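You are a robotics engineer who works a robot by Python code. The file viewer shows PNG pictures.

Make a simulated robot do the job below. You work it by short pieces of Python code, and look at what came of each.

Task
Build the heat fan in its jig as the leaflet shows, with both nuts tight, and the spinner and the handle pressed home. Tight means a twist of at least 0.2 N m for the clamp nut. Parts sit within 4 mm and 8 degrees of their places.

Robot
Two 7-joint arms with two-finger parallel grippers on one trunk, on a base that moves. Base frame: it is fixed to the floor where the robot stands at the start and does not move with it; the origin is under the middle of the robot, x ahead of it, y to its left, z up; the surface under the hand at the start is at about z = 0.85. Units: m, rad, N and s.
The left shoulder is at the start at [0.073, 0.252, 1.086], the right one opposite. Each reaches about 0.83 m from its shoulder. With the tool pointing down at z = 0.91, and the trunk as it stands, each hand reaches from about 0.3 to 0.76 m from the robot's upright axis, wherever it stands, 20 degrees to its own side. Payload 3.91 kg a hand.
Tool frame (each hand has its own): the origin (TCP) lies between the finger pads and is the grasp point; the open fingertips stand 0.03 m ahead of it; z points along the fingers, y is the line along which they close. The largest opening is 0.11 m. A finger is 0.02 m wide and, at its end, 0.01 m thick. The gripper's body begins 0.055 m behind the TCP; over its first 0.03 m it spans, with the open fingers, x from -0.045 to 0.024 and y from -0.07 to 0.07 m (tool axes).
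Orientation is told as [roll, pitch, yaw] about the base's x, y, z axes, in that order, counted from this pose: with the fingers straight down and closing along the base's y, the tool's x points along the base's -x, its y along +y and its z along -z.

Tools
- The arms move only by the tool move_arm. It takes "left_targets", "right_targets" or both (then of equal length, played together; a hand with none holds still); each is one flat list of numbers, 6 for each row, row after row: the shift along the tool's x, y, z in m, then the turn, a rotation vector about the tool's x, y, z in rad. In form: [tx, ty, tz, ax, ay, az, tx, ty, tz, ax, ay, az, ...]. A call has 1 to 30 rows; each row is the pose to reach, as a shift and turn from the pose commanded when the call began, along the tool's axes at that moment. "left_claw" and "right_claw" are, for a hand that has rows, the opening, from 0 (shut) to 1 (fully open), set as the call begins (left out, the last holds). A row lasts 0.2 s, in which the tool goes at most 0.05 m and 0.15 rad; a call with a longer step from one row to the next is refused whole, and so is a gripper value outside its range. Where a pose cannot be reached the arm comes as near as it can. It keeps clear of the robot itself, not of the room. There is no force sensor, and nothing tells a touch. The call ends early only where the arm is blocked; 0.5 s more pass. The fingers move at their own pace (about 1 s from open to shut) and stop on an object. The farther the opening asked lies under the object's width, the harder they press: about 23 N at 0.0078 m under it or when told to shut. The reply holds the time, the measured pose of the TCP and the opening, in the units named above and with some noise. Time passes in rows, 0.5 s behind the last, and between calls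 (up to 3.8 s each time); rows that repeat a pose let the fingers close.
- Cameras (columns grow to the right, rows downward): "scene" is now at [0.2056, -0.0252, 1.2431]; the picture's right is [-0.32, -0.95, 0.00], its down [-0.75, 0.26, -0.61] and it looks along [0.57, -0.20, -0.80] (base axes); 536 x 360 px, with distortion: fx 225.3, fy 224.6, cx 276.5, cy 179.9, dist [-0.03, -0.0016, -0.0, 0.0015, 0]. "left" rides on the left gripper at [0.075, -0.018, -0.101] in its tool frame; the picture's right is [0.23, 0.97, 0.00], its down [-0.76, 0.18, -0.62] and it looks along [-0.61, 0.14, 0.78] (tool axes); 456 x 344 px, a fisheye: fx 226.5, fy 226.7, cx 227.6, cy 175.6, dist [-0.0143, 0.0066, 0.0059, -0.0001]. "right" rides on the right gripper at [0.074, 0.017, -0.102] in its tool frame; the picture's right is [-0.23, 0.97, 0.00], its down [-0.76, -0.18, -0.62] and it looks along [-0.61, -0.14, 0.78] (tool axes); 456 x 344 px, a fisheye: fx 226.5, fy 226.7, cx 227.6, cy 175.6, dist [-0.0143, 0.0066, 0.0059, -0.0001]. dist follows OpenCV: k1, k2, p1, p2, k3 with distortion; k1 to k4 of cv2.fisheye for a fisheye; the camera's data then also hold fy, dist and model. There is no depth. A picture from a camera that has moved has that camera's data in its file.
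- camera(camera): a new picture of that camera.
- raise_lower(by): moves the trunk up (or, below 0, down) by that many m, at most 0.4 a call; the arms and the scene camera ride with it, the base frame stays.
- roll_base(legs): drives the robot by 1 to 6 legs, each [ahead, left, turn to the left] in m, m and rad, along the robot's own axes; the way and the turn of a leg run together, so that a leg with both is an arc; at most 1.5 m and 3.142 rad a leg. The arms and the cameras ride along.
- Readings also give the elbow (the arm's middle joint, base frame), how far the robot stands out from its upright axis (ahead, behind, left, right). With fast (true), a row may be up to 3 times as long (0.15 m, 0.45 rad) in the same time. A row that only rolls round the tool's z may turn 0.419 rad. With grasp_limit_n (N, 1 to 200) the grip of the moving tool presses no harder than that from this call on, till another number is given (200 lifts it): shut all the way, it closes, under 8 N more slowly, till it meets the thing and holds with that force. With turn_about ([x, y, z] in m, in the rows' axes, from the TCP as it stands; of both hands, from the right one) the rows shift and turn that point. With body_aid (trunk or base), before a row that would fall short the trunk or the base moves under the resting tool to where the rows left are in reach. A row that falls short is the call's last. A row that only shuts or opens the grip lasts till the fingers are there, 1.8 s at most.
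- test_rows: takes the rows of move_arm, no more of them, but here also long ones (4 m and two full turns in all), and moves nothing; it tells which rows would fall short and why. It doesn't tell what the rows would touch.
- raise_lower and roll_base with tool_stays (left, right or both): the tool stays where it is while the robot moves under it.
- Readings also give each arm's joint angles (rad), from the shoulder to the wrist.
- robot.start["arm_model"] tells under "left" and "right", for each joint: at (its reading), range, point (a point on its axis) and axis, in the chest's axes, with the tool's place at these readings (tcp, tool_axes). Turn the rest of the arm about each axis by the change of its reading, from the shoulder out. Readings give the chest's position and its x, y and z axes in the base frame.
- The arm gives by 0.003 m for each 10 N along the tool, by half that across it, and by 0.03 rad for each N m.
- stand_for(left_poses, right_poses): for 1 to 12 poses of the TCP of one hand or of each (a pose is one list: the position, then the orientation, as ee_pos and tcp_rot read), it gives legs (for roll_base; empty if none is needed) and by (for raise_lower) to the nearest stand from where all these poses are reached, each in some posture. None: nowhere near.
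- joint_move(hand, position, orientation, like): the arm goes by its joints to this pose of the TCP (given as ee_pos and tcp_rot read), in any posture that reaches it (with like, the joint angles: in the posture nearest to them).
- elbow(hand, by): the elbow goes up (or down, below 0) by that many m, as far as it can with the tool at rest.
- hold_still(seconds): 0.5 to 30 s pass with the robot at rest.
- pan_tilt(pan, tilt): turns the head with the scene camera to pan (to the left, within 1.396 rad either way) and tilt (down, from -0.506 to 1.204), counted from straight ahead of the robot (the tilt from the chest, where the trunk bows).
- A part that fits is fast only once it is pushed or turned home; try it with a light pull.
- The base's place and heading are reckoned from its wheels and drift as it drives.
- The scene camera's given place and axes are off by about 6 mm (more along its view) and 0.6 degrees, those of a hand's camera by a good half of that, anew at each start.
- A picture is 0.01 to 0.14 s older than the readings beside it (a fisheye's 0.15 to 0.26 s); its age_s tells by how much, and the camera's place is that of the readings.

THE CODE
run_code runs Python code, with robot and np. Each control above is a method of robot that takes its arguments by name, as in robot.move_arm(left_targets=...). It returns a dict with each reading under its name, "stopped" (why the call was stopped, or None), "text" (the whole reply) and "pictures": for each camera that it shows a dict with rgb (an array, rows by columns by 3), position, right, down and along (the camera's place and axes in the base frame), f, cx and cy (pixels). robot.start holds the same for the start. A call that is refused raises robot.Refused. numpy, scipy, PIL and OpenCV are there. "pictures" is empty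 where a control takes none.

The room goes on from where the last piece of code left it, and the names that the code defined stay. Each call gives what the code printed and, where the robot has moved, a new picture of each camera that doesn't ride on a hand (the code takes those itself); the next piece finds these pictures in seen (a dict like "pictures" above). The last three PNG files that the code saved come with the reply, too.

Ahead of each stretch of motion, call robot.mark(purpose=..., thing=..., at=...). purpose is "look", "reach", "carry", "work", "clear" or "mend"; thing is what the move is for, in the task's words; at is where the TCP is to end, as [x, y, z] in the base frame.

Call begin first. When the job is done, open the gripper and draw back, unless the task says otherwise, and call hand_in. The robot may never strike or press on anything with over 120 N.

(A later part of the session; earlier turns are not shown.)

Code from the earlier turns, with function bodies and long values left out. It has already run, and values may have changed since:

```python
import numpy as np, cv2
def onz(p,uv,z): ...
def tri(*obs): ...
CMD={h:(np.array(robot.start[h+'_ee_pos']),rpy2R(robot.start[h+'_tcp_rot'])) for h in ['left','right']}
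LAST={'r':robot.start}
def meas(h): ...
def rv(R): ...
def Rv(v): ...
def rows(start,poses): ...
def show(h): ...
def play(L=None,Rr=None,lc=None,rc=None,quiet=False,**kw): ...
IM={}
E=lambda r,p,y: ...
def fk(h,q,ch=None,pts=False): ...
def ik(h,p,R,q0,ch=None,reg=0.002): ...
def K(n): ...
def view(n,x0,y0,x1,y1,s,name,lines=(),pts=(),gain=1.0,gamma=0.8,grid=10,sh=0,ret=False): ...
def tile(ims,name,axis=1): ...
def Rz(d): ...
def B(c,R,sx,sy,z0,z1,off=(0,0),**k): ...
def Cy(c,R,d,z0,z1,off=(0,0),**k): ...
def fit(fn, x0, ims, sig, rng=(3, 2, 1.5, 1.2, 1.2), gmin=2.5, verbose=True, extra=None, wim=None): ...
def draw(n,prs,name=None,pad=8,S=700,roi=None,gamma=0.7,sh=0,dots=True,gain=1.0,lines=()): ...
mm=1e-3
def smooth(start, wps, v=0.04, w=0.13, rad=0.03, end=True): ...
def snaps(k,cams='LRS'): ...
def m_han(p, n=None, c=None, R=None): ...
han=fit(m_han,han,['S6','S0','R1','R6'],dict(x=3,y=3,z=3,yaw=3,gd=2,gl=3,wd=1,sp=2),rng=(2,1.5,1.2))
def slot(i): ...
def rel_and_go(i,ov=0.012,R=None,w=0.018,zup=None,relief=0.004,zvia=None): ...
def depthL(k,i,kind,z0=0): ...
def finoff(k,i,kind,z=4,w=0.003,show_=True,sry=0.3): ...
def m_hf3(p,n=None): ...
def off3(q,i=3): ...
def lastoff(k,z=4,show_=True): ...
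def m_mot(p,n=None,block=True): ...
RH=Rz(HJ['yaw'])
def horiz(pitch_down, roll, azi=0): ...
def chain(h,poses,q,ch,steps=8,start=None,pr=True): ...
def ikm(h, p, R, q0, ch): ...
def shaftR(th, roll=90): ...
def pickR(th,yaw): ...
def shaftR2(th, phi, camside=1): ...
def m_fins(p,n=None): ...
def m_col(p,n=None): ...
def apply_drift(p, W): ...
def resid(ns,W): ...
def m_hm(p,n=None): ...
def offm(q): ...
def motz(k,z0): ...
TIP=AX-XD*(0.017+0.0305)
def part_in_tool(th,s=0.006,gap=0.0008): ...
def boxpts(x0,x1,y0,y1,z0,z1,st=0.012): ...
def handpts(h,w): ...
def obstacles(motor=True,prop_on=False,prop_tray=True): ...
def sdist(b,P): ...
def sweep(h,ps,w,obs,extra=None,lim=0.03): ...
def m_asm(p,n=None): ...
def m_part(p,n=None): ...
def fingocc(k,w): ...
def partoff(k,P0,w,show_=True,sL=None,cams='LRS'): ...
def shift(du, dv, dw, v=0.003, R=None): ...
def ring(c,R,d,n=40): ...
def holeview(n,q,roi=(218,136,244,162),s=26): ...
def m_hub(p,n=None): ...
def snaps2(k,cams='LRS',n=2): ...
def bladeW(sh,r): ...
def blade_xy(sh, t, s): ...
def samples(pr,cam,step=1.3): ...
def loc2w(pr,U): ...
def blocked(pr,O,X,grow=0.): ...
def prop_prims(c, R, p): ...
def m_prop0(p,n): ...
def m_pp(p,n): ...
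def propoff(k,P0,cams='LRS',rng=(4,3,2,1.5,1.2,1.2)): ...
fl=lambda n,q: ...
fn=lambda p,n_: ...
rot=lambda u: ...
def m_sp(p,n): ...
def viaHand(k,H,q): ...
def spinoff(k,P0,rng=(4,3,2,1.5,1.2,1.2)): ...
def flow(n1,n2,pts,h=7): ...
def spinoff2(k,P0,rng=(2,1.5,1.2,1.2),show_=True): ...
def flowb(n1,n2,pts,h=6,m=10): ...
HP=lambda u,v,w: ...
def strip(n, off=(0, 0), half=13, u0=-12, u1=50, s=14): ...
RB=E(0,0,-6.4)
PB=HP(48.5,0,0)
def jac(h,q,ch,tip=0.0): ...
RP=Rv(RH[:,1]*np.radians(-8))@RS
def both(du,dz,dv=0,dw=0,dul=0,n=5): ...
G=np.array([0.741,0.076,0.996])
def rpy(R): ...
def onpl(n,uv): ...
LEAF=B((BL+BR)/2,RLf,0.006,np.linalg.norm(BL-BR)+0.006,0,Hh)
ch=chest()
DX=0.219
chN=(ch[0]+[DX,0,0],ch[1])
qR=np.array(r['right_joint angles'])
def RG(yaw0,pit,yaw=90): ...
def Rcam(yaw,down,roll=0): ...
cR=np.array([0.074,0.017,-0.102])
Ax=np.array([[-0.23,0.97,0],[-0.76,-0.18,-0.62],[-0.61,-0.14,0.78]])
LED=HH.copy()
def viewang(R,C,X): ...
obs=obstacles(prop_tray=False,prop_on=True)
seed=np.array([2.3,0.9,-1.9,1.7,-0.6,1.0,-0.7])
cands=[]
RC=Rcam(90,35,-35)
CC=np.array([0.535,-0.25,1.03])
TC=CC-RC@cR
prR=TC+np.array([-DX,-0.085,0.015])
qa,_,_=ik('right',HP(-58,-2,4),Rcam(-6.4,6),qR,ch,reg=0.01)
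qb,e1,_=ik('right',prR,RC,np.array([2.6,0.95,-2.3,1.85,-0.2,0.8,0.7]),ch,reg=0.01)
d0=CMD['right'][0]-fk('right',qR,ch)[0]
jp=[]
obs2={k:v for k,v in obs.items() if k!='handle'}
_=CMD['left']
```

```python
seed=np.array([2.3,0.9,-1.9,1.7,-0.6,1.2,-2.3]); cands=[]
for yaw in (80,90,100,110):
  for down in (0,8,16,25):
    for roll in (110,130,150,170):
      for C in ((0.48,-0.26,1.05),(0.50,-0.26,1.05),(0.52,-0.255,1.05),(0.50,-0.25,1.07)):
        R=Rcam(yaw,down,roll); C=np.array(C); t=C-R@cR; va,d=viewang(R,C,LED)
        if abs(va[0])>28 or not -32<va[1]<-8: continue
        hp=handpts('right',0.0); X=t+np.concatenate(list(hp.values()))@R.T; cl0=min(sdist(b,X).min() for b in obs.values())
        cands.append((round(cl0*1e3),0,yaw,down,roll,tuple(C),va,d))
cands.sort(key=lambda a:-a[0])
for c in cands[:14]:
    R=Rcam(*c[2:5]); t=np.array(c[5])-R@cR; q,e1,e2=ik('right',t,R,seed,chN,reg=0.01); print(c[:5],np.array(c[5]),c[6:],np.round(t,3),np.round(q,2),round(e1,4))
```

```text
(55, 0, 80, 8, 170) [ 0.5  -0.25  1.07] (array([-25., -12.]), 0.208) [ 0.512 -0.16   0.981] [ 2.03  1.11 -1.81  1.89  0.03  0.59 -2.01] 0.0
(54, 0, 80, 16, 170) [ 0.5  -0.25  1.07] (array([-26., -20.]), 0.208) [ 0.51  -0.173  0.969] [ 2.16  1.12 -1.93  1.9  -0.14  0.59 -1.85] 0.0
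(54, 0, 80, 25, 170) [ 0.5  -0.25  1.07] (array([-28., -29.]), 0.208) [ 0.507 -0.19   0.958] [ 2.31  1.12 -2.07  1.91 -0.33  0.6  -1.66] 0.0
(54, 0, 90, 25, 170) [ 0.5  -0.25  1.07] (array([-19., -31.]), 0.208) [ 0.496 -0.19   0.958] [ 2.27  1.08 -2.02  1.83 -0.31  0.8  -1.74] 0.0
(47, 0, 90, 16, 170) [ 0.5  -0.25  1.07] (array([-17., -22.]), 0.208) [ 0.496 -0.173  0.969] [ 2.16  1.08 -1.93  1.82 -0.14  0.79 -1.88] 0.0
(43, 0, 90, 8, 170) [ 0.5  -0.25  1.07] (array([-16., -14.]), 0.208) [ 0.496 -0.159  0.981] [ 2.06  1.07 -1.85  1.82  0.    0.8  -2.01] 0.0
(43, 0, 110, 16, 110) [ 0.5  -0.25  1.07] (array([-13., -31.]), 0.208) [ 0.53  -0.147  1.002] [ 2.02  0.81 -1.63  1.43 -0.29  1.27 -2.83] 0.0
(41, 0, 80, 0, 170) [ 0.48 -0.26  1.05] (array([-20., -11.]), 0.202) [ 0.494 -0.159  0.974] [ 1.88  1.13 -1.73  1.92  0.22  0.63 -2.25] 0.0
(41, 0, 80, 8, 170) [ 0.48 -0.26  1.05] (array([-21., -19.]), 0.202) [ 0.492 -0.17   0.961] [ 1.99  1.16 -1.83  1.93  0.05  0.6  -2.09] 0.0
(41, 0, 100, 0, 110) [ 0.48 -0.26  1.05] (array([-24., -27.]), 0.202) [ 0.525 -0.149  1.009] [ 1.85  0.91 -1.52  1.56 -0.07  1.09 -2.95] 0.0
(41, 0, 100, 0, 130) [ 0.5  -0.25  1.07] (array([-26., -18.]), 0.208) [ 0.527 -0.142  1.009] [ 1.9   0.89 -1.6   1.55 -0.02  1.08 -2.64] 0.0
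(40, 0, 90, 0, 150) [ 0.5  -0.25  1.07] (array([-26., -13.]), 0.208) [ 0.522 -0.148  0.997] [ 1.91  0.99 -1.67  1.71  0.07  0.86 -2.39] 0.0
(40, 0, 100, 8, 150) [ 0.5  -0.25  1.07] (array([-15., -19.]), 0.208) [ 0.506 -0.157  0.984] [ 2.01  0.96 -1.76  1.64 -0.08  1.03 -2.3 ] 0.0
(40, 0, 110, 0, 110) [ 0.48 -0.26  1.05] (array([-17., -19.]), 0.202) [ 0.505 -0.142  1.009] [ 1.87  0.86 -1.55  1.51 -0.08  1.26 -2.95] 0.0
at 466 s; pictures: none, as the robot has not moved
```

```python
RC=Rcam(92,18,165); CC=np.array([0.51,-0.25,1.06]); TC=CC-RC@cR; print(TC,viewang(RC,CC,LED)); sweep('right',[(TC,RC)],0.0,obs,lim=0.07)
prR=TC+np.array([-DX,-0.075,0.025])
qb,e1,_=ik('right',prR,RC,np.array([2.2,1.15,-1.95,1.8,-0.3,0.9,-1.9]),ch,reg=0.01); print(np.round(qb,2),e1)
jp=[]
for u in np.linspace(0,1,9):
    p,R,P=fk('right',qa+(qb-qa)*u,ch,pts=True); jp.append((p,R)); print(round(u,2),np.round(p,3),np.round(R[:,2],2),np.round(R[:,0],2),'elbow',np.round(P[3],2))
print(np.degrees(np.linalg.norm(rv(RC@RP.T))))
wR=[(HP(-56,0,2),Rcam(-6.4,5),0.012),(np.array([0.225,-0.15,1.0]),Rcam(-6,38,15)),(np.array([0.235,-0.23,1.0]),Rz(15)@E(22,-8,0)),(prR,RC)]
for w in wR: print(np.round(w[1][:,2],2),np.round(w[1][:,0],2))
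psR=smooth(CMD['right'],wR,0.04,0.135,0.03); print(len(psR))
_=CMD['left']; CMD['left']=(np.array([0.45,0.08,1.12]),RB); sweep('right',psR[4:],0.02,obs2,lim=0.05); CMD['left']=_
chain('right',[(str(i),p,R) for i,(p,R) in enumerate(psR) if i%3==2 or i==len(psR)-1],qR,ch,steps=3)
print(robot.test_rows(right_targets=rows(CMD['right'],psR[:30]))['text'])
```

```text
[ 0.5103 -0.1763  0.9564] (array([-21., -29.]), 0.206)
1 rows; body-rack 39 mm (row 0), body-table 54 mm (row 0), fingers-rack 58 mm (row 0), fingers-ledge 59 mm (row 0), fingers-handle 65 mm (row 0)
[ 2.18  1.15 -1.91  1.65 -0.2   1.07 -1.95] 5.230190459515107e-06
0.0 [ 0.247 -0.06   0.992] [ 0.99 -0.11 -0.1 ] [-0.1   0.01 -0.99] elbow [ 0.15 -0.2   1.26]
0.12 [ 0.262 -0.117  0.959] [ 0.84 -0.4  -0.36] [-0.39  0.01 -0.92] elbow [ 0.16 -0.25  1.25]
0.25 [ 0.252 -0.163  0.924] [ 0.55 -0.56 -0.62] [-0.67  0.15 -0.73] elbow [ 0.17 -0.3   1.23]
0.38 [ 0.227 -0.189  0.896] [ 0.18 -0.54 -0.82] [-0.83  0.37 -0.42] elbow [ 0.16 -0.35  1.21]
0.5 [ 0.202 -0.194  0.882] [-0.18 -0.33 -0.93] [-0.82  0.56 -0.05] elbow [ 0.15 -0.4   1.19]
0.62 [ 0.192 -0.187  0.887] [-0.42  0.02 -0.91] [-0.68  0.65  0.33] elbow [ 0.13 -0.44  1.17]
0.75 [ 0.205 -0.183  0.91 ] [-0.48  0.42 -0.77] [-0.49  0.6   0.63] elbow [ 0.1  -0.48  1.15]
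0.88 [ 0.242 -0.2    0.944] [-0.33  0.76 -0.56] [-0.34  0.45  0.83] elbow [ 0.06 -0.52  1.13]
1.0 [ 0.291 -0.251  0.981] [-0.03  0.95 -0.31] [-0.27  0.29  0.92] elbow [ 0.02 -0.55  1.11]
155.24337602248224
[ 0.99 -0.11 -0.09] [-0.09  0.01 -1.  ]
[ 0.78 -0.08 -0.62] [-0.56  0.32 -0.76]
[ 0.03  0.39 -0.92] [-0.96 -0.26 -0.14]
[-0.03  0.95 -0.31] [-0.27  0.29  0.92]
32
28 rows; fingers-shaft 30 mm (row 0), fingers-propon 39 mm (row 0)
  2          [ 2.62 -0.11 -2.34  2.31 -2.5   1.91 -0.45] err 0.000 elbow [ 0.15 -0.2   1.26] wrist [ 0.06 -0.04  1.01]
  5          [ 2.7   0.19 -2.23  2.47 -2.39  1.68 -0.49] err 0.000 elbow [ 0.14 -0.29  1.28] wrist [ 0.06 -0.08  1.07]
  8          [ 2.97  0.46 -2.36  2.51 -2.18  1.13 -0.68] err 0.005 elbow [ 0.07 -0.38  1.33] wrist [ 0.09 -0.15  1.13]
  11         [ 2.97  0.85 -2.36  2.43 -1.84  0.86 -1.47] err 0.002 elbow [ 0.02 -0.49  1.28] wrist [ 0.13 -0.23  1.16]
  14         [ 2.87  1.01 -2.27  2.2  -1.23  0.93 -2.32] err 0.000 elbow [ 0.01 -0.52  1.23] wrist [ 0.2  -0.28  1.17]
  17         [ 2.74  1.02 -2.21  1.98 -0.89  1.09 -2.58] err 0.000 elbow [ 0.02 -0.52  1.21] wrist [ 0.25 -0.32  1.17]
  20         [ 2.65  1.02 -2.21  1.83 -0.65  1.13 -2.49] err 0.000 elbow [ 0.03 -0.52  1.2 ] wrist [ 0.28 -0.35  1.14]
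  23         [ 2.56  1.04 -2.21  1.72 -0.43  1.15 -2.37] err 0.000 elbow [ 0.04 -0.53  1.18] wrist [ 0.3  -0.39  1.11]
  26         [ 2.48  1.06 -2.21  1.66 -0.23  1.12 -2.23] err 0.000 elbow [ 0.03 -0.53  1.16] wrist [ 0.31 -0.41  1.07]
  29         [ 2.42  1.09 -2.22  1.65 -0.07  1.07 -2.11] err 0.000 elbow [ 0.03 -0.54  1.15] wrist [ 0.3  -0.43  1.05]
  31         [ 2.41  1.1  -2.22  1.65 -0.04  1.06 -2.08] err 0.000 elbow [ 0.03 -0.54  1.15] wrist [ 0.3  -0.43  1.04]
right hand would fall short: row 8, 9, 10, 11, 12, 13 (row 8: joint 4 at its end (1 is at the shoulder); short by 0.02 m and 0.122 rad; another posture of the arm reaches the last pose; with body_aid the robot looks for a place from which the rows are in reach)
at 466 s; pictures: scene
```

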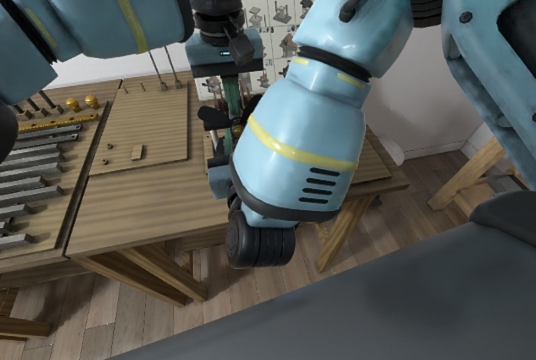

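```python
def Rzx(z,x):
    z=np.array(z,float); z/=np.linalg.norm(z); x=np.array(x,float); x-=z*(x@z); x/=np.linalg.norm(x); return np.stack([x,np.cross(z,x),z],1)
wR=[(HP(-54,0,0),Rcam(-6.4,5),0.014),(np.array([0.25,-0.165,0.965]),Rzx((0.62,-0.35,-0.7),(-0.7,0.2,-0.7))),(np.array([0.245,-0.235,0.96]),Rzx((0.0,0.1,-1),(-0.9,0.35,0))),(prR,RC)]
psR=smooth(CMD['right'],wR,0.04,0.145,0.03); print(len(psR))
_=CMD['left']; CMD['left']=(np.array([0.45,0.08,1.12]),RB); sweep('right',psR[3:],0.03,obs2,lim=0.05); CMD['left']=_
chain('right',[(str(i),p,R) for i,(p,R) in enumerate(psR) if i%3==2 or i==len(psR)-1],qR,ch,steps=3)
print(robot.test_rows(right_targets=rows(CMD['right'],psR[:30]))['text'])
PIT=22; Rg=RG(-5.5,PIT,-90); Rh=RG(-6.4,PIT,-90); pg=G-Rg[:,2]*0.021; preL=pg+np.array([-0.028,0,0.048])
wL=[(PB+[0,0,0.004],RB,0.006),(PB+[0,0,0.075],RB,0.03),(preL-[DX,0,0]+[-0.04,-0.03,0.045],RG(-5.5,14,-60)),(preL-[DX,0,0],Rg)]
psL=smooth(CMD['left'],wL,0.04,0.13,0.02); print(len(psL)); sweep('left',psL,0.045,obs2,lim=0.04)
print(robot.test_rows(left_targets=rows(CMD['left'],psL[:30]))['text'])
print([np.round(p-PB,3).tolist() for p,_ in psL[:10]])
```

```text
26
23 rows; body-propon 15 mm (row 7), fingers-shaft 18 mm (row 0), fingers-propon 21 mm (row 3), fingers-boss 43 mm (row 1), cam-table 45 mm (row 0), fingers-motor 46 mm (row 1), fingers-block 49 mm (row 10)
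  2          [ 2.62 -0.09 -2.33  2.32 -2.48  1.89 -0.46] err 0.000 elbow [ 0.15 -0.2   1.26] wrist [ 0.06 -0.04  1.01]
  5          [ 2.67  0.18 -2.23  2.36 -2.22  1.64 -0.65] err 0.000 elbow [ 0.14 -0.29  1.28] wrist [ 0.09 -0.07  1.07]
  8          [ 2.7   0.47 -2.19  2.3  -1.9   1.4  -0.99] err 0.000 elbow [ 0.12 -0.38  1.27] wrist [ 0.14 -0.12  1.11]
  11         [ 2.68  0.77 -2.14  2.18 -1.55  1.24 -1.45] err 0.000 elbow [ 0.08 -0.47  1.24] wrist [ 0.2  -0.2   1.15]
  14         [ 2.58  0.93 -2.07  1.97 -1.17  1.25 -1.79] err 0.000 elbow [ 0.06 -0.5   1.2 ] wrist [ 0.26 -0.27  1.15]
  17         [ 2.46  1.02 -2.    1.81 -0.86  1.2  -1.86] err 0.000 elbow [ 0.05 -0.52  1.17] wrist [ 0.29 -0.34  1.13]
  20         [ 2.32  1.09 -1.94  1.7  -0.55  1.15 -1.9 ] err 0.000 elbow [ 0.03 -0.54  1.14] wrist [ 0.3  -0.4   1.09]
  23         [ 2.19  1.14 -1.9   1.65 -0.27  1.09 -1.93] err 0.000 elbow [ 0.02 -0.54  1.12] wrist [ 0.3  -0.43  1.05]
  25         [ 2.17  1.15 -1.89  1.65 -0.21  1.07 -1.94] err 0.000 elbow [ 0.02 -0.55  1.11] wrist [ 0.3  -0.43  1.04]
every row is in reach
19
19 rows; fingers-motor 8 mm (row 0), fingers-fins 11 mm (row 0), fingers-propon 11 mm (row 2), body-propon 23 mm (row 0), fingers-shaft 24 mm (row 0), fingers-head 24 mm (row 0), fingers-boss 30 mm (row 0)
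left hand would fall short: row 5 (row 5: the arm would meet the robot's body; short by 0.008 m and 0.017 rad; another posture of the arm reaches the last pose; with body_aid the robot looks for a place from which the rows are in reach)
[[0.0, -0.0, -0.001], [0.0, -0.0, 0.007], [0.0, 0.0, 0.029], [0.0, 0.0, 0.059], [0.004, 0.006, 0.075], [0.016, 0.02, 0.075], [0.027, 0.034, 0.076], [0.038, 0.048, 0.076], [0.05, 0.063, 0.076], [0.061, 0.077, 0.076]]
at 466 s; pictures: scene
```

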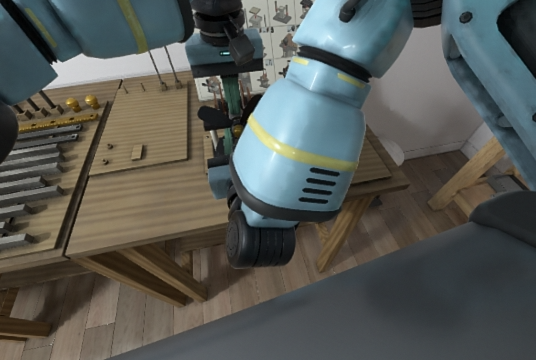

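```python
wR=[(HP(-58,0,0),Rcam(-6.4,5),0.014),(np.array([0.232,-0.175,0.955]),Rzx((0.6,-0.4,-0.7),(-0.7,0.2,-0.7))),(np.array([0.24,-0.245,0.96]),Rzx((0.0,0.1,-1),(-0.9,0.35,0))),(prR,RC)]
psR=smooth(CMD['right'],wR,0.04,0.145,0.02); print(len(psR))
_=CMD['left']; CMD['left']=(np.array([0.45,0.08,1.12]),RB); sweep('right',psR[3:],0.03,obs2,lim=0.05); CMD['left']=_
print([np.round(RH.T@(p-TIP)*1e3).tolist() for p,_ in psR[:6]])
wL=[(PB+[0,0,0.004],RB,0.006),(PB+[0,0,0.066],RB,0.025),(preL-[DX,0,0]+[-0.045,-0.03,0.035],RG(-5.5,14,-55),0.03),(preL-[DX,0,0],Rg,0.03)]
psL=smooth(CMD['left'],wL,0.04,0.10,0.012); print(len(psL)); sweep('left',psL[3:],0.0,obs2,lim=0.04)
n=max(len(psL),len(psR)); psL+= [psL[-1]]*(n-len(psL)); psR+=[psR[-1]]*(n-len(psR))
print(robot.test_rows(left_targets=rows(CMD['left'],psL),right_targets=rows(CMD['right'],psR))['text'])
print([np.round(p-PB,3).tolist() for p,_ in psL[:10]])
```

```text
27
24 rows; fingers-shaft 25 mm (row 0), body-propon 26 mm (row 8), fingers-propon 34 mm (row 2), cam-table 43 mm (row 0), fingers-block 46 mm (row 7)
[[-35.0, 1.0, 0.0], [-48.0, 0.0, -0.0], [-57.0, -4.0, -1.0], [-58.0, -18.0, -5.0], [-59.0, -39.0, -11.0], [-59.0, -60.0, -17.0]]
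23
20 rows; fingers-propon 12 mm (row 0), fingers-fins 13 mm (row 0)
every row is in reach
[[0.0, -0.0, -0.001], [0.0, -0.0, 0.006], [0.0, 0.0, 0.022], [0.0, 0.0, 0.047], [0.002, 0.002, 0.065], [0.01, 0.013, 0.066], [0.019, 0.025, 0.066], [0.027, 0.037, 0.066], [0.036, 0.048, 0.066], [0.045, 0.06, 0.066]]
at 466 s; pictures: scene
```

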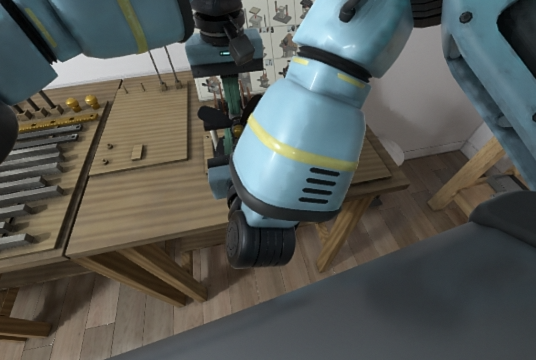

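```python
robot.mark(purpose='clear',thing='spinner and motor',at=list(prR))
play(L=psL,Rr=psR)
snaps(152,'LRS')
r=LAST['r']; print(r['right_elbow'],r['left_elbow'],r['stands out'],r['chest position'])
tile([view('L152',0,0,456,344,2,None,ret=True,grid=0),view('R152',0,0,456,344,2,None,ret=True,grid=0)],'a.png')
view('S152',180,60,320,200,7,'b.png',grid=10)
```

```text
left t 472.7 pos [0.487  0.0769 1.0629] err mm [ 0.8  0.1 -0.6] rot err [-0.0001 -0.001  -0.0052] open 0.0 q [2.304, 0.168, -1.552, 0.941, 1.477, -1.445, -0.888] 
right t 472.7 pos [ 0.2899 -0.2531  0.9806] err mm [-1.4 -1.8 -0.8] rot err [-0.0024  0.0005  0.0006] open 0.0288 q [2.129, 1.164, -1.836, 1.653, -0.241, 1.073, -1.92] 
[0.0168, -0.5473, 1.1079] [0.1809, 0.2792, 1.181] [0.732, 0.301, 0.346, 0.615] [-0.1589, -0.0013, 1.117]
at 473 s; pictures: scene, a.png, b.png
```

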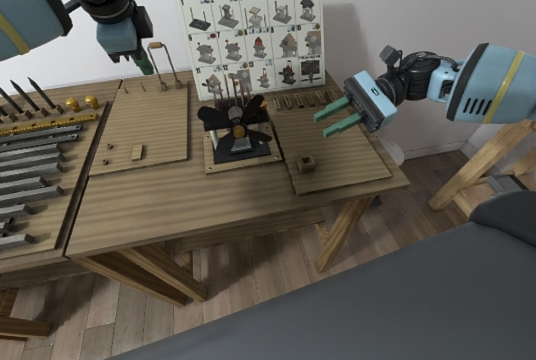

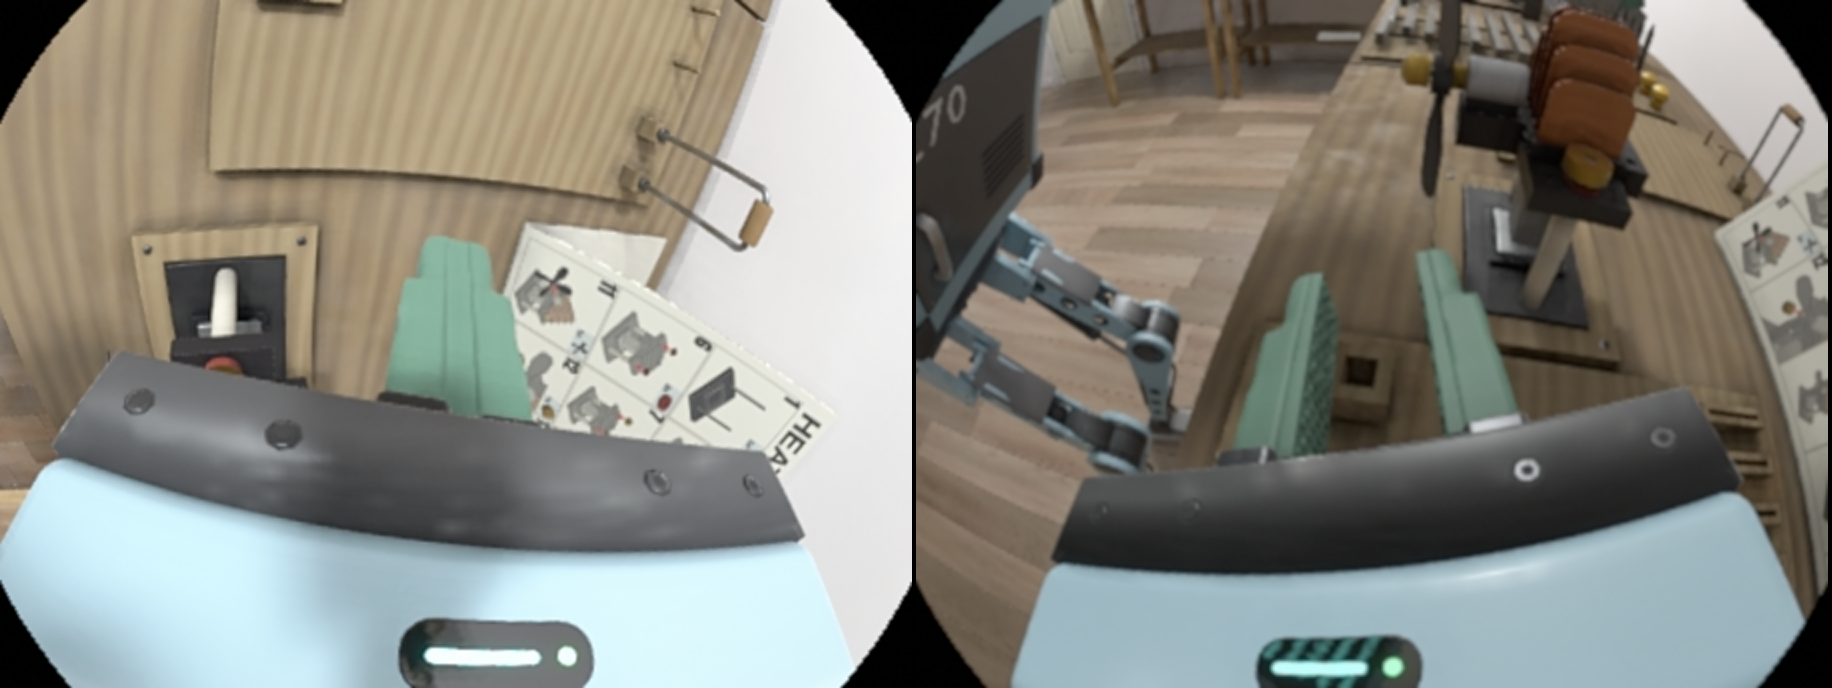

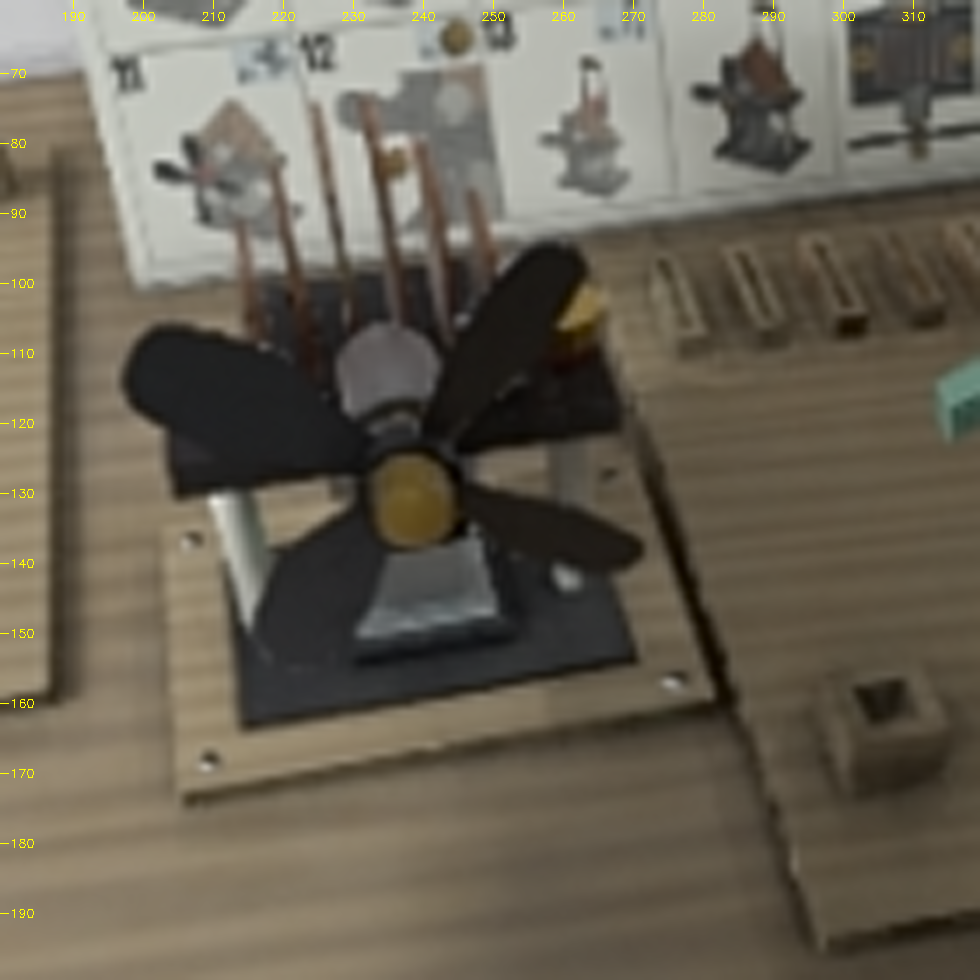

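```python
p=K('S152'); print(onz(p,np.array([438,203.]),0),onz(p,np.array([408,182.]),0.85), onz(p,np.array([530,125.]),0.85))
print(tri((K('S152'),np.array([478,163.])),(K('S152'),np.array([478,163.1])))[1])
obs3=dict(obs2); obs3['han']=B(G,Rz(-5.5),0.016,0.056,-0.13,0.008)
sweep('right',[(CMD['right'][0]+[d,0,0],CMD['right'][1]) for d in np.linspace(0,0.225,10)],0.03,obs3,lim=0.08)
sweep('left',[(CMD['left'][0]+[d,0,0],CMD['left'][1]) for d in np.linspace(0,0.225,10)],0.0,obs3,lim=0.08)
tile([view('S0',336,0,536,260,3,None,ret=True,grid=20),view('S152',336,0,536,260,3,None,ret=True,grid=20)],'a.png')
SGH={'x':3,'y':3,'z':3,'yaw':3,'L':0,'sp':0}
qh=fit(m_han,han,['L152','S152','R152'],SGH)
tile([draw('L152',m_han(qh),None,S=700,roi=(305,45,400,135)),draw('S152',m_han(qh),None,S=700,roi=(135,35,195,100))],'b.png')
```

```text
[ 0.3473 -1.2926  0.    ] [ 0.1698 -0.4162  0.85  ] [ 0.2231 -0.9187  0.85  ]
[0.0, 0.1]
10 rows; body-rack 60 mm (row 9), fingers-head 70 mm (row 4), fingers-rack 71 mm (row 9), fingers-block 74 mm (row 1), body-leaf 75 mm (row 9), fingers-propon 76 mm (row 0), body-table 79 mm (row 0)
10 rows; fingers-han 33 mm (row 9), body-leaf 51 mm (row 9), fingers-leaf 69 mm (row 9), body-propon 71 mm (row 0)
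x=740.89(0.18) y=75.91(0.07) z=997.05(0.19) yaw=-5.47(0.42) | n 481 med 0.11
at 473 s; pictures: a.png, b.png
```

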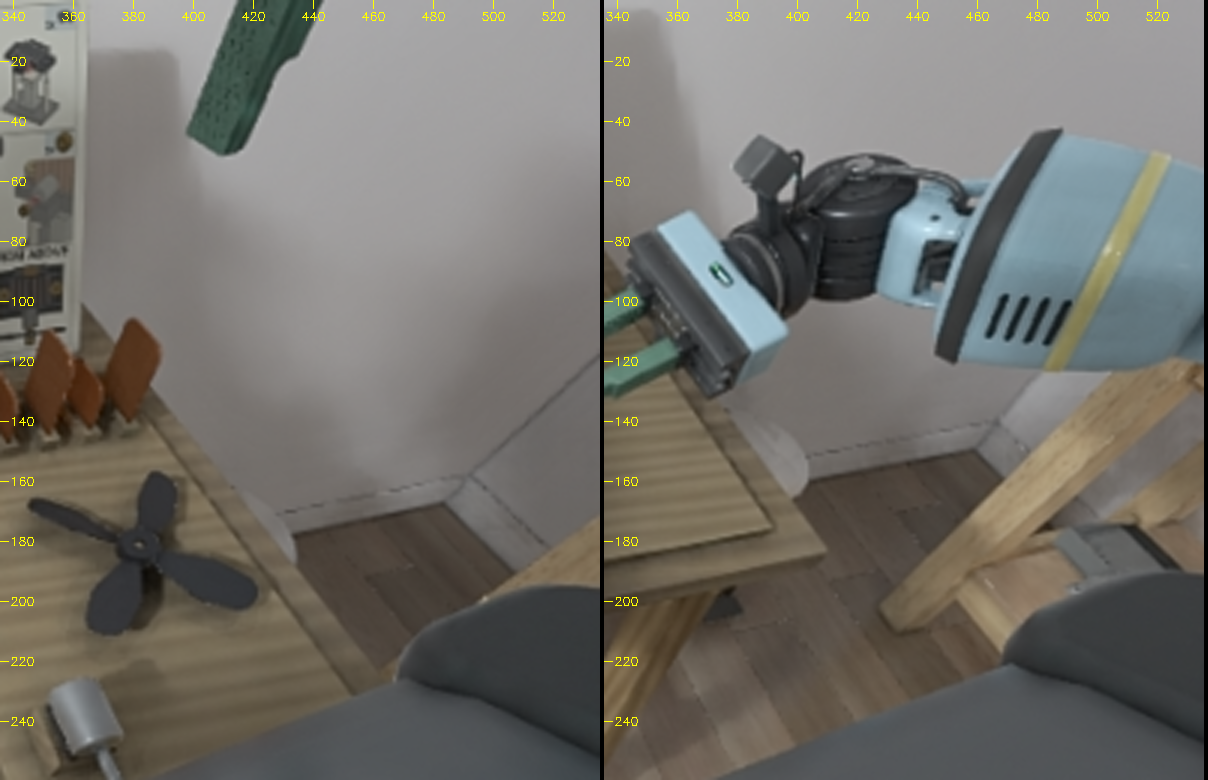

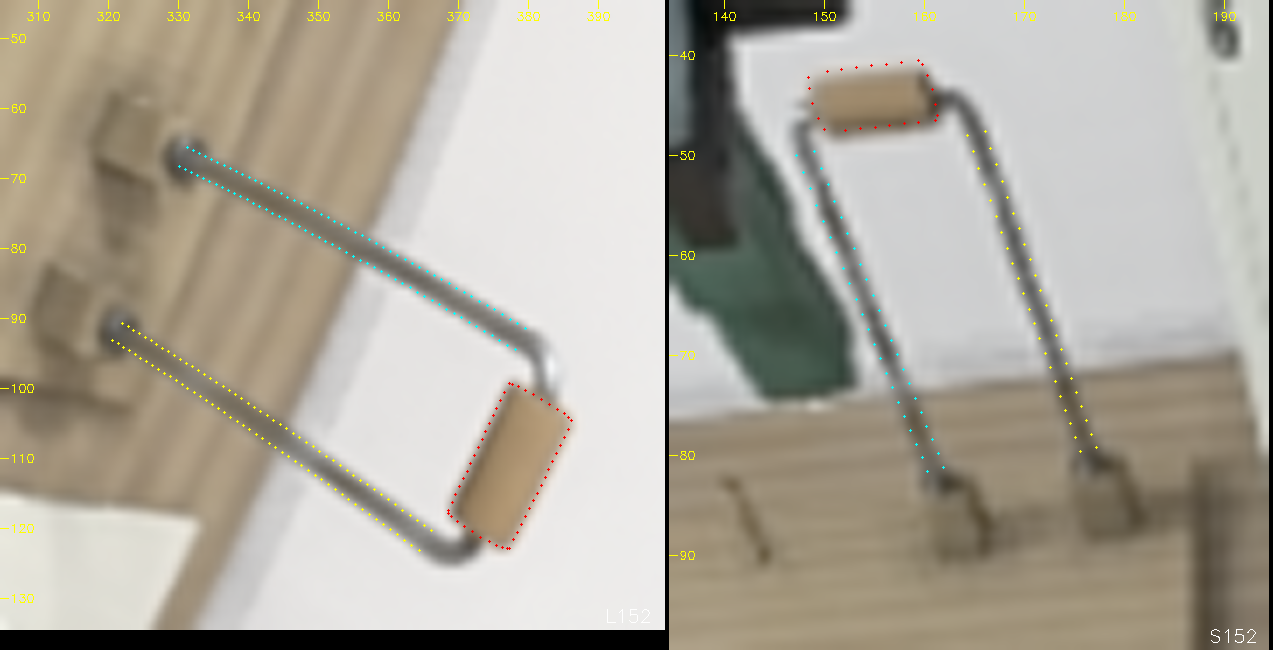

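```python
robot.mark(purpose='reach',thing='handle',at=list(pg))
b0=np.array(LAST['r']['robot x, y, heading']); old={h:CMD[h] for h in CMD}; mo={h:meas(h) for h in CMD}
r=robot.roll_base(legs=[[0.215,0,0]]); LAST['r']=r; b1=np.array(r['robot x, y, heading']); print(r['stopped'],b0,b1,r['time_s'],r['chest position'])
Rb=Rz(np.degrees(b1[2]-b0[2]))
for h in CMD:
    CMD[h]=(np.r_[b1[:2],0]+Rb@(old[h][0]-np.r_[b0[:2],0]),Rb@old[h][1]); show(h)
snaps(153,'LRS')
qh=fit(m_han,qh,['L153','S153'],SGH)
qh1=fit(m_han,qh,['L153'],dict(SGH,z=0.7))
tile([draw('L153',m_han(qh),None,S=700,roi=(170,20,330,200)),draw('S153',m_han(qh),None,S=700,roi=(90,20,220,160))],'b.png')
tile([view('L153',0,0,456,344,2,None,ret=True,grid=0),view('R153',0,0,456,344,2,None,ret=True,grid=0)],'a.png')
```

```text
None [-0.2188 -0.0011 -0.001 ] [ 0.0013 -0.0015  0.002 ] 474.7 [0.0519, -0.0014, 1.1171]
left t 474.7 pos [0.6984 0.0768 1.0625] err mm [-7.7 -1.7 -1. ] rot err [ 0.0012  0.0019 -0.0062] open 0.0 q [2.304, 0.166, -1.553, 0.941, 1.477, -1.445, -0.888] 
right t 474.7 pos [ 0.5042 -0.2529  0.9808] err mm [-7.9 -2.7 -0.6] rot err [-0.0022  0.0018 -0.0025] open 0.0288 q [2.129, 1.162, -1.834, 1.651, -0.241, 1.075, -1.918] 
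x=742.30(0.15) y=77.10(0.10) z=993.88(0.28) yaw=-5.31(0.25) | n 459 med 0.17
x=741.92(0.32) y=77.41(0.24) z=994.41(0.57) yaw=-4.99(0.35) | n 321 med 0.19
at 475 s; pictures: scene, b.png, a.png
```

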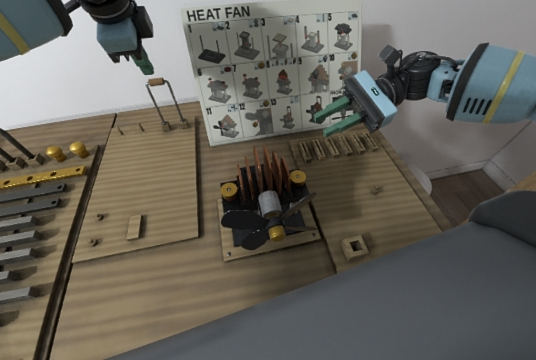

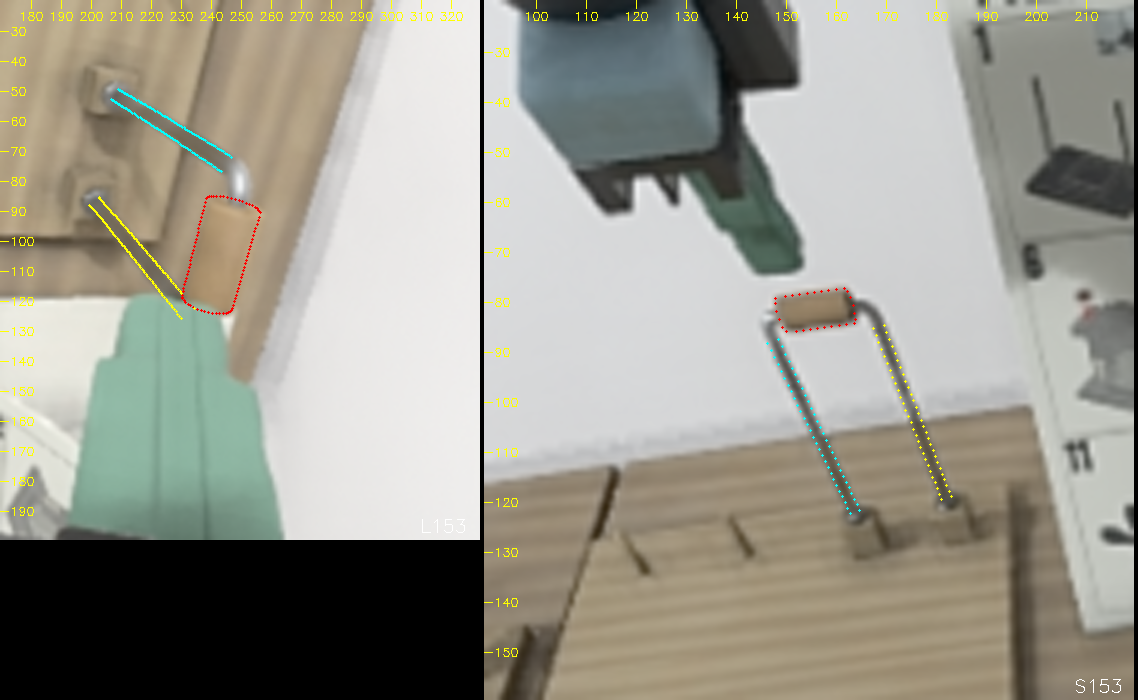

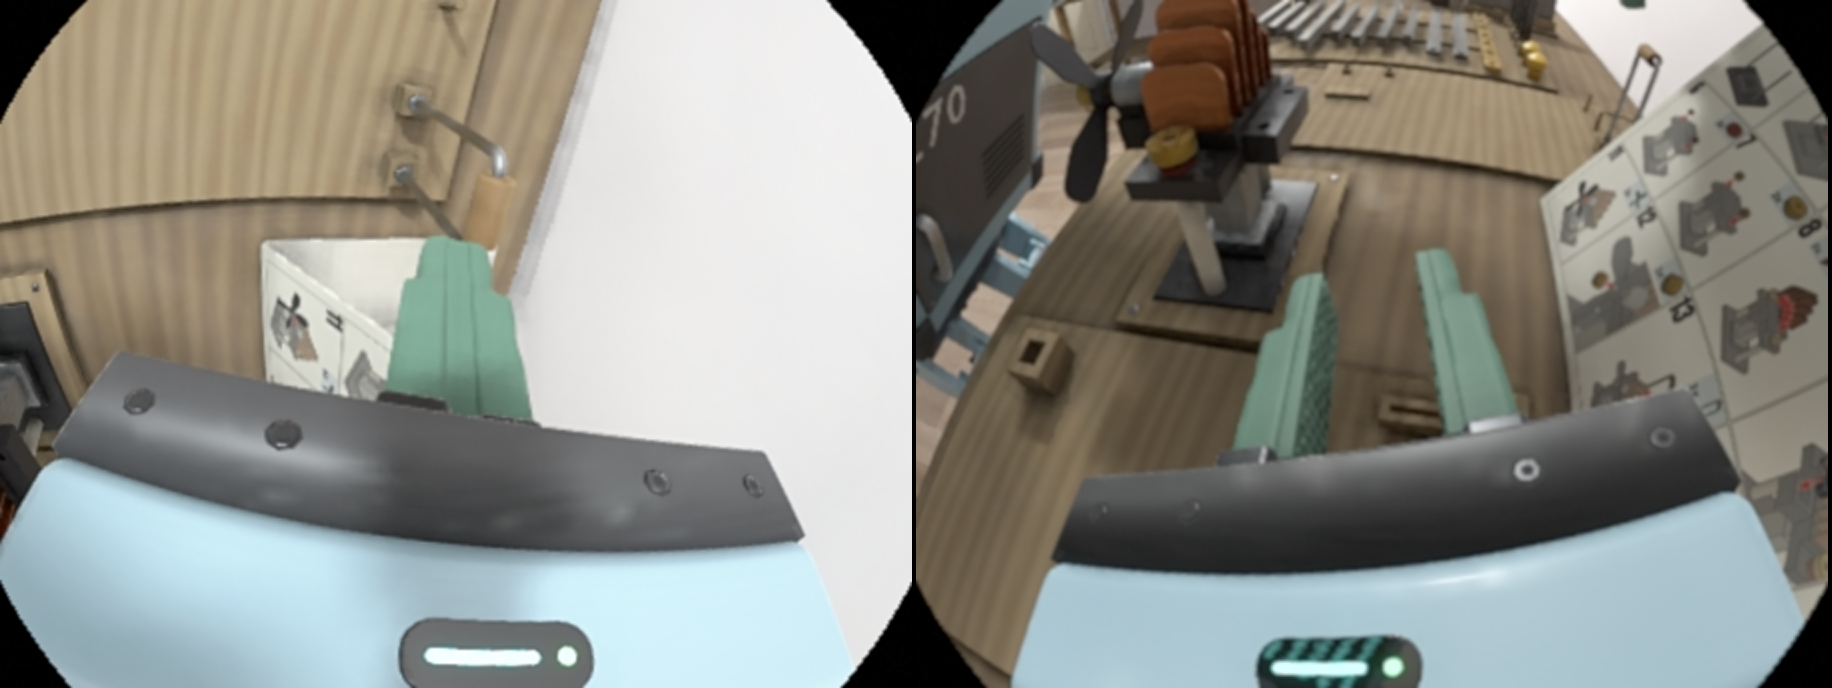

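```python
CMD['left']=(meas('left')[0]-np.array([0.8,0.1,-0.6])*mm,old['left'][1]); CMD['right']=(meas('right')[0]-np.array([-1.4,-1.8,-0.8])*mm,old['right'][1])
G=np.array([0.742,0.077,0.995]); Rg=RG(-5.4,PIT,-90); pg=G-Rg[:,2]*0.014-np.array([0.0008,0,0])
RC=Rcam(95,10,165); CC=np.array([0.512,-0.245,1.055]); TC=CC-RC@cR; print(TC,viewang(RC,CC,LED))
psR=smooth(CMD['right'],[(TC,RC,0.02)]); psL=smooth(CMD['left'],[(pg-Rg[:,2]*0.035,Rg,0.008),(pg,Rg,0.012)],rad=0.01)
sweep('right',psR,0.03,obs,lim=0.06); sweep('left',psL[3:],0.042,{'leaf':LEAF,'grip':B(G,Rz(-5.4),0.014,0.03,-0.007,0.007)},lim=0.06)
print(len(psL),len(psR)); n=max(len(psL),len(psR))
print(robot.test_rows(left_targets=rows(CMD['left'],psL+[psL[-1]]*(n-len(psL))),right_targets=rows(CMD['right'],psR+[psR[-1]]*(n-len(psR))))['text'])
robot.mark(purpose='reach',thing='handle',at=list(pg))
play(L=psL,Rr=psR,lc=0.042/0.11,rc=0.0)
snaps(154,'LRS')
qh=fit(m_han,qh1,['L154'],dict(SGH,z=1.5))
t,R=IM['L154']['tcp']; print('grip in tool',np.round(R.T@(np.array([qh['x'],qh['y'],qh['z']])*mm-t)*1e3,1))
tile([draw('L154',m_han(qh),None,S=800,roi=(160,20,310,190)),view('R154',60,20,260,190,5,None,ret=True,gamma=0.6)],'a.png')
```

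```text
[ 0.5072 -0.1578  0.9626] (array([-19., -22.]), 0.201)
7 rows; fingers-ledge 35 mm (row 6), body-rack 37 mm (row 6), fingers-handle 40 mm (row 6), body-table 51 mm (row 6), fingers-head 53 mm (row 6), fingers-fins 58 mm (row 6)
5 rows; fingers-grip 11 mm (row 4), body-leaf 35 mm (row 3)
8 7
every row is in reach
left t 476.6 pos [0.7379 0.0783 1.0076] err mm [ 1.9  0.8 -0.4] rot err [ 0.0012  0.0019 -0.005 ] open 0.0418 q [2.206, 0.052, -1.553, 0.672, 1.436, -1.349, -1.037] 
right t 476.6 pos [ 0.5049 -0.1585  0.9624] err mm [-2.3 -0.7 -0.2] rot err [-0.004  -0.0022 -0.0041] open 0.0001 q [1.988, 0.991, -1.772, 1.684, -0.103, 0.923, -2.042] 
x=741.19(0.17) y=78.23(0.23) z=995.90(0.35) yaw=-4.57(0.18) | n 412 med 0.26
grip in tool [ 0.3 -1.3 12.1]
at 477 s; pictures: scene, a.png
```

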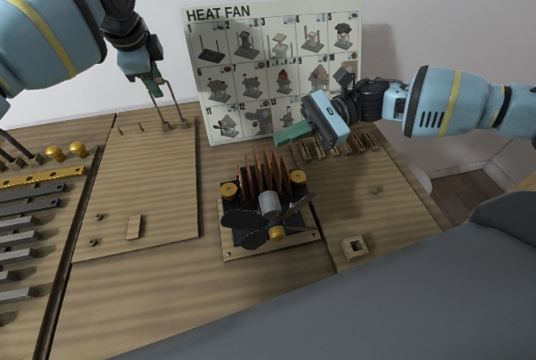

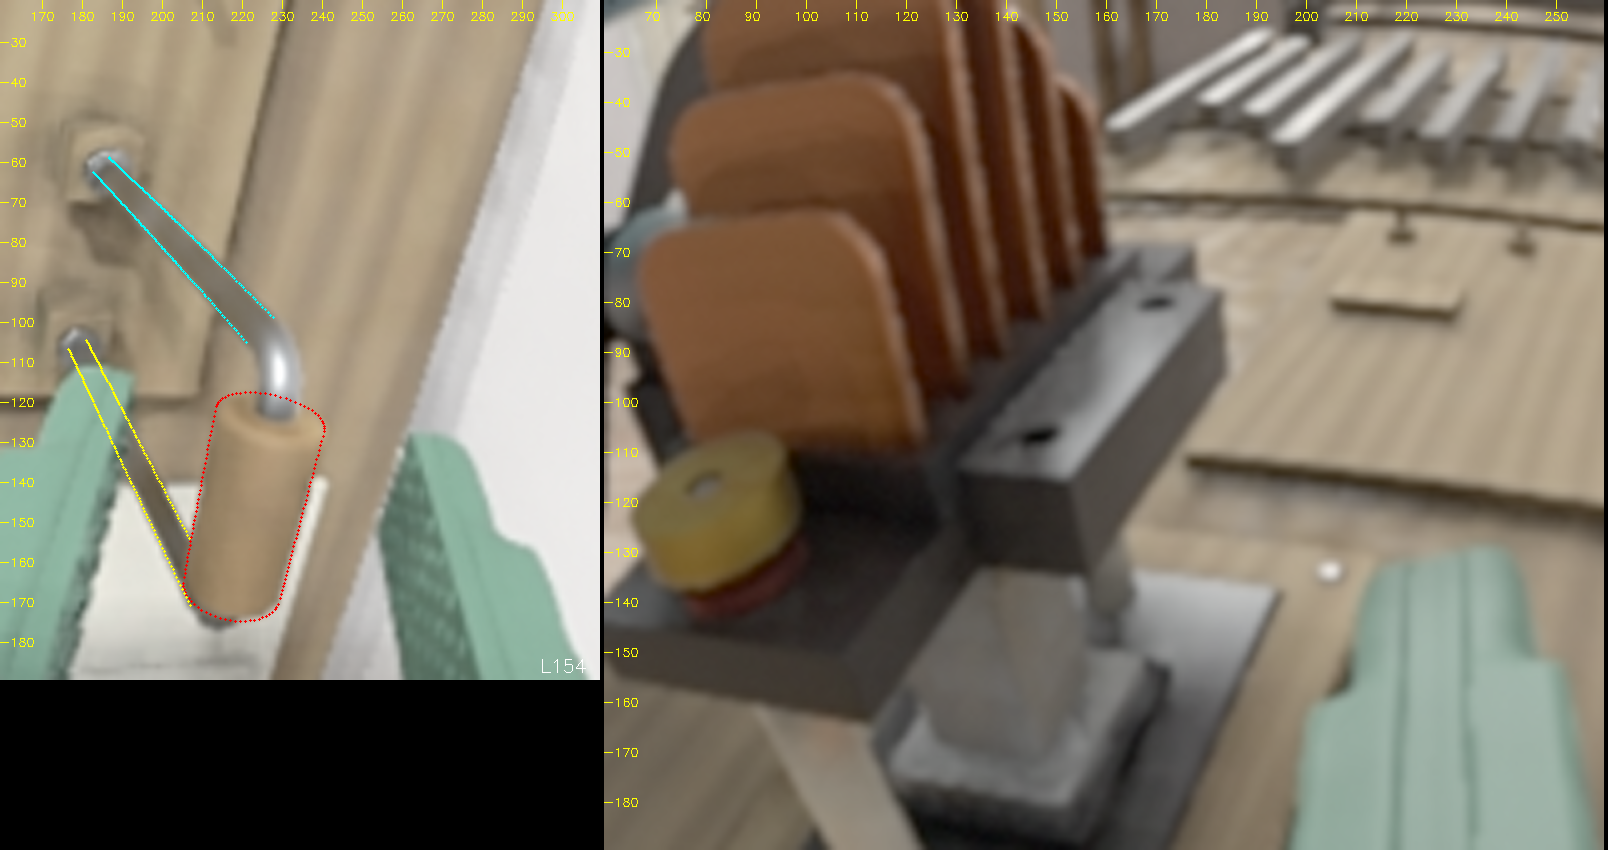

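```python
c0,Rc=CMD['left']; p1=c0+Rc[:,1]*(-0.0011)
play(L=[(p1,Rc)]*3,lc=0.0)
snaps(155,'LS')
def m_han2(p,n=None):
    c=np.array([p['x'],p['y'],p['z']])*mm; R=Rz(p['yaw'])@Rv(np.radians([p['rx'],p['ry'],0])); o=m_han(p,n,c,R)
    o+=[Cy(c,R,p['cd']*mm,-(p['L']+p['chh'])*mm,-p['L']*mm,off=(0,s*p['sp']*mm)) for s in (1,-1)]
    if p.get('tip',0): o+=[Cy(c,R,p['wd']*mm,-(p['L']+p['chh']+p['tip'])*mm,-(p['L']+p['chh'])*mm,off=(0,s*p['sp']*mm)) for s in (1,-1)]
    return o
h2=dict(qh,rx=0,ry=0,cd=9,chh=2.5,L=112)
h2=fit(m_han2,h2,['L155','S155'],{'x':2,'y':2,'z':1,'yaw':2,'rx':2,'ry':2,'L':2,'cd':1})
tile([draw('L155',m_han2(h2),None,S=800,roi=(160,40,270,190)),draw('S155',m_han2(h2),None,S=800,roi=(135,65,200,140))],'a.png')
```

```text
left t 477.3 pos [0.7355 0.0793 1.0084] err mm [0.5 1.7 0.8] rot err [ 0.0011  0.0009 -0.006 ] open 0.0147 q [2.206, 0.058, -1.553, 0.682, 1.436, -1.349, -1.031] 
x=740.84(0.20) y=75.84(0.18) z=995.67(0.34) yaw=-5.67(0.20) L=111.48(0.62) rx=0.06(0.13) ry=0.70(0.16) cd=11.06(0.25) | n 523 med 0.34
at 477 s; pictures: scene, a.png
```

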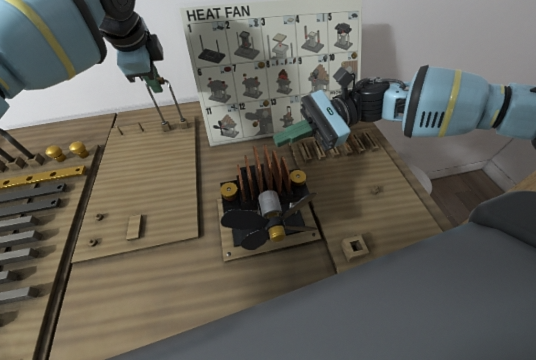

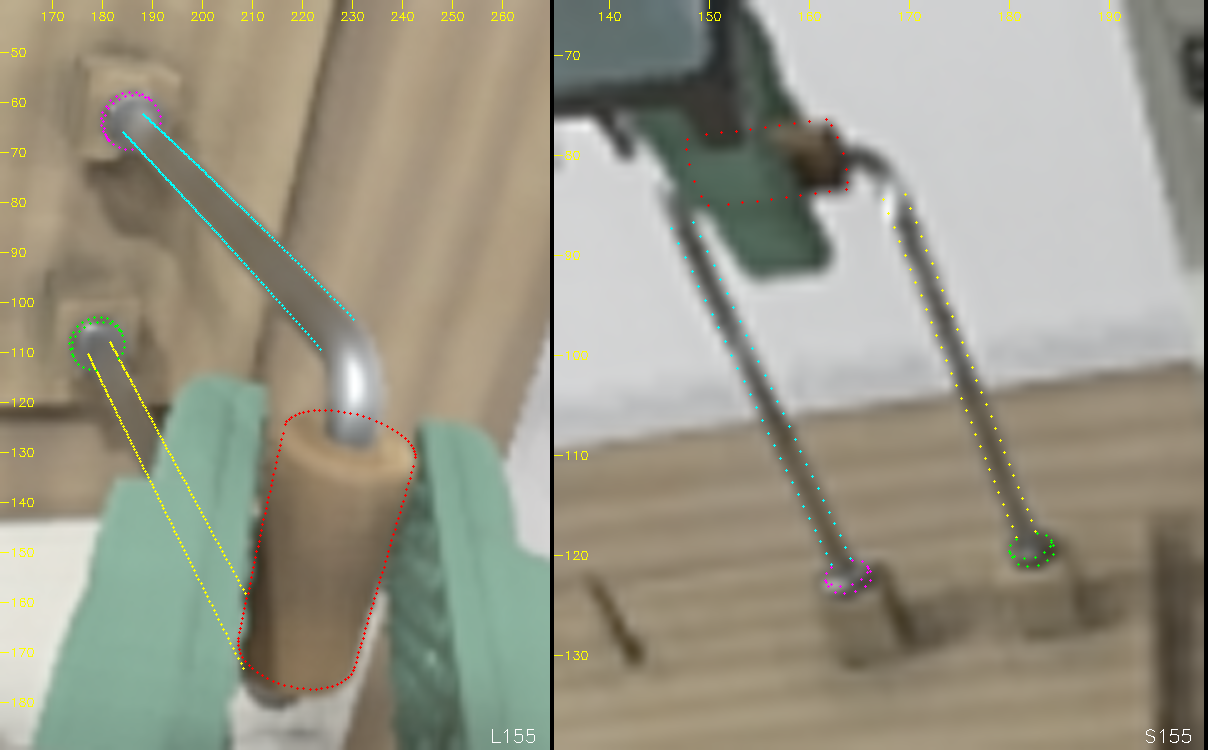

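```python
c0,Rc=CMD['left']; Gm=np.array([h2['x'],h2['y'],h2['z']])*mm; gt=Rc.T@(Gm-c0); print(np.round(gt*1e3,1))
Rh=Rz(-6.4-h2['yaw'])@Rv(np.radians([0,-0.5,0]))@Rc
def tcp4(g,R=None): R=Rh if R is None else R; return np.array(g)-R@gt
hov=np.array([LED[0]+0.001,LED[1],1.112])
wp=[(c0+[0,0,0.030],Rc,0.008),(tcp4((0.62,0.062,1.10)),Rh),(tcp4((0.48,-0.02,1.122)),Rh),(tcp4(hov),Rh,0.02)]
ps=smooth(CMD['left'],wp,0.04,0.13,0.012)
legs=np.array([Rc.T@(Gm+Rz(-5.6)@np.array([0,s*0.024,-z])-c0) for s in (1,-1) for z in np.linspace(0.02,0.135,12)])
tR,RR=CMD['right']; ob=dict(obs2); ob['rfing']=B(tR,RR,0.022,0.034,-0.055,0.03); ob['rbody']=B(tR,RR,0.15,0.14,-0.2,-0.055,off=(0.03,0))
sweep('left',ps[5:],0.015,ob,extra=legs,lim=0.05)
print([np.round((p-c0)*1e3).tolist() for p,_ in ps[:7]])
t_=robot.test_rows(left_targets=rows(CMD['left'],ps[:30]))['text']; print(t_)
if 'every row' in t_:
    robot.mark(purpose='carry',thing='handle',at=list(tcp4((LED[0],LED[1],1.081))))
    play(L=ps); snaps(156,'LRS')
    tile([view('L156',120,20,300,190,5,None,ret=True,gamma=0.7),view('R156',80,0,240,170,5,None,ret=True,gamma=0.6)],'a.png')
```

```text
[-1.2  1.1 13.3]
13 rows; part-ledge 10 mm (row 12), part-head 12 mm (row 12), part-fins 15 mm (row 12), part-stand 40 mm (row 12), fingers-fins 47 mm (row 12), part-leaf 47 mm (row 0)
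[[0.0, 0.0, 7.0], [0.0, 0.0, 15.0], [-0.0, -0.0, 22.0], [-3.0, -0.0, 29.0], [-14.0, -2.0, 38.0], [-40.0, -5.0, 55.0], [-73.0, -8.0, 75.0]]
every row is in reach
left t 481.2 pos [ 0.4355 -0.0768  1.1224] err mm [ 1.6  1.1 -1.5] rot err [-0.0015  0.0028  0.0007] open 0.0146 q [2.525, 0.042, -1.426, 1.667, 1.639, -1.67, -0.04]
at 481 s; pictures: scene, a.png
```

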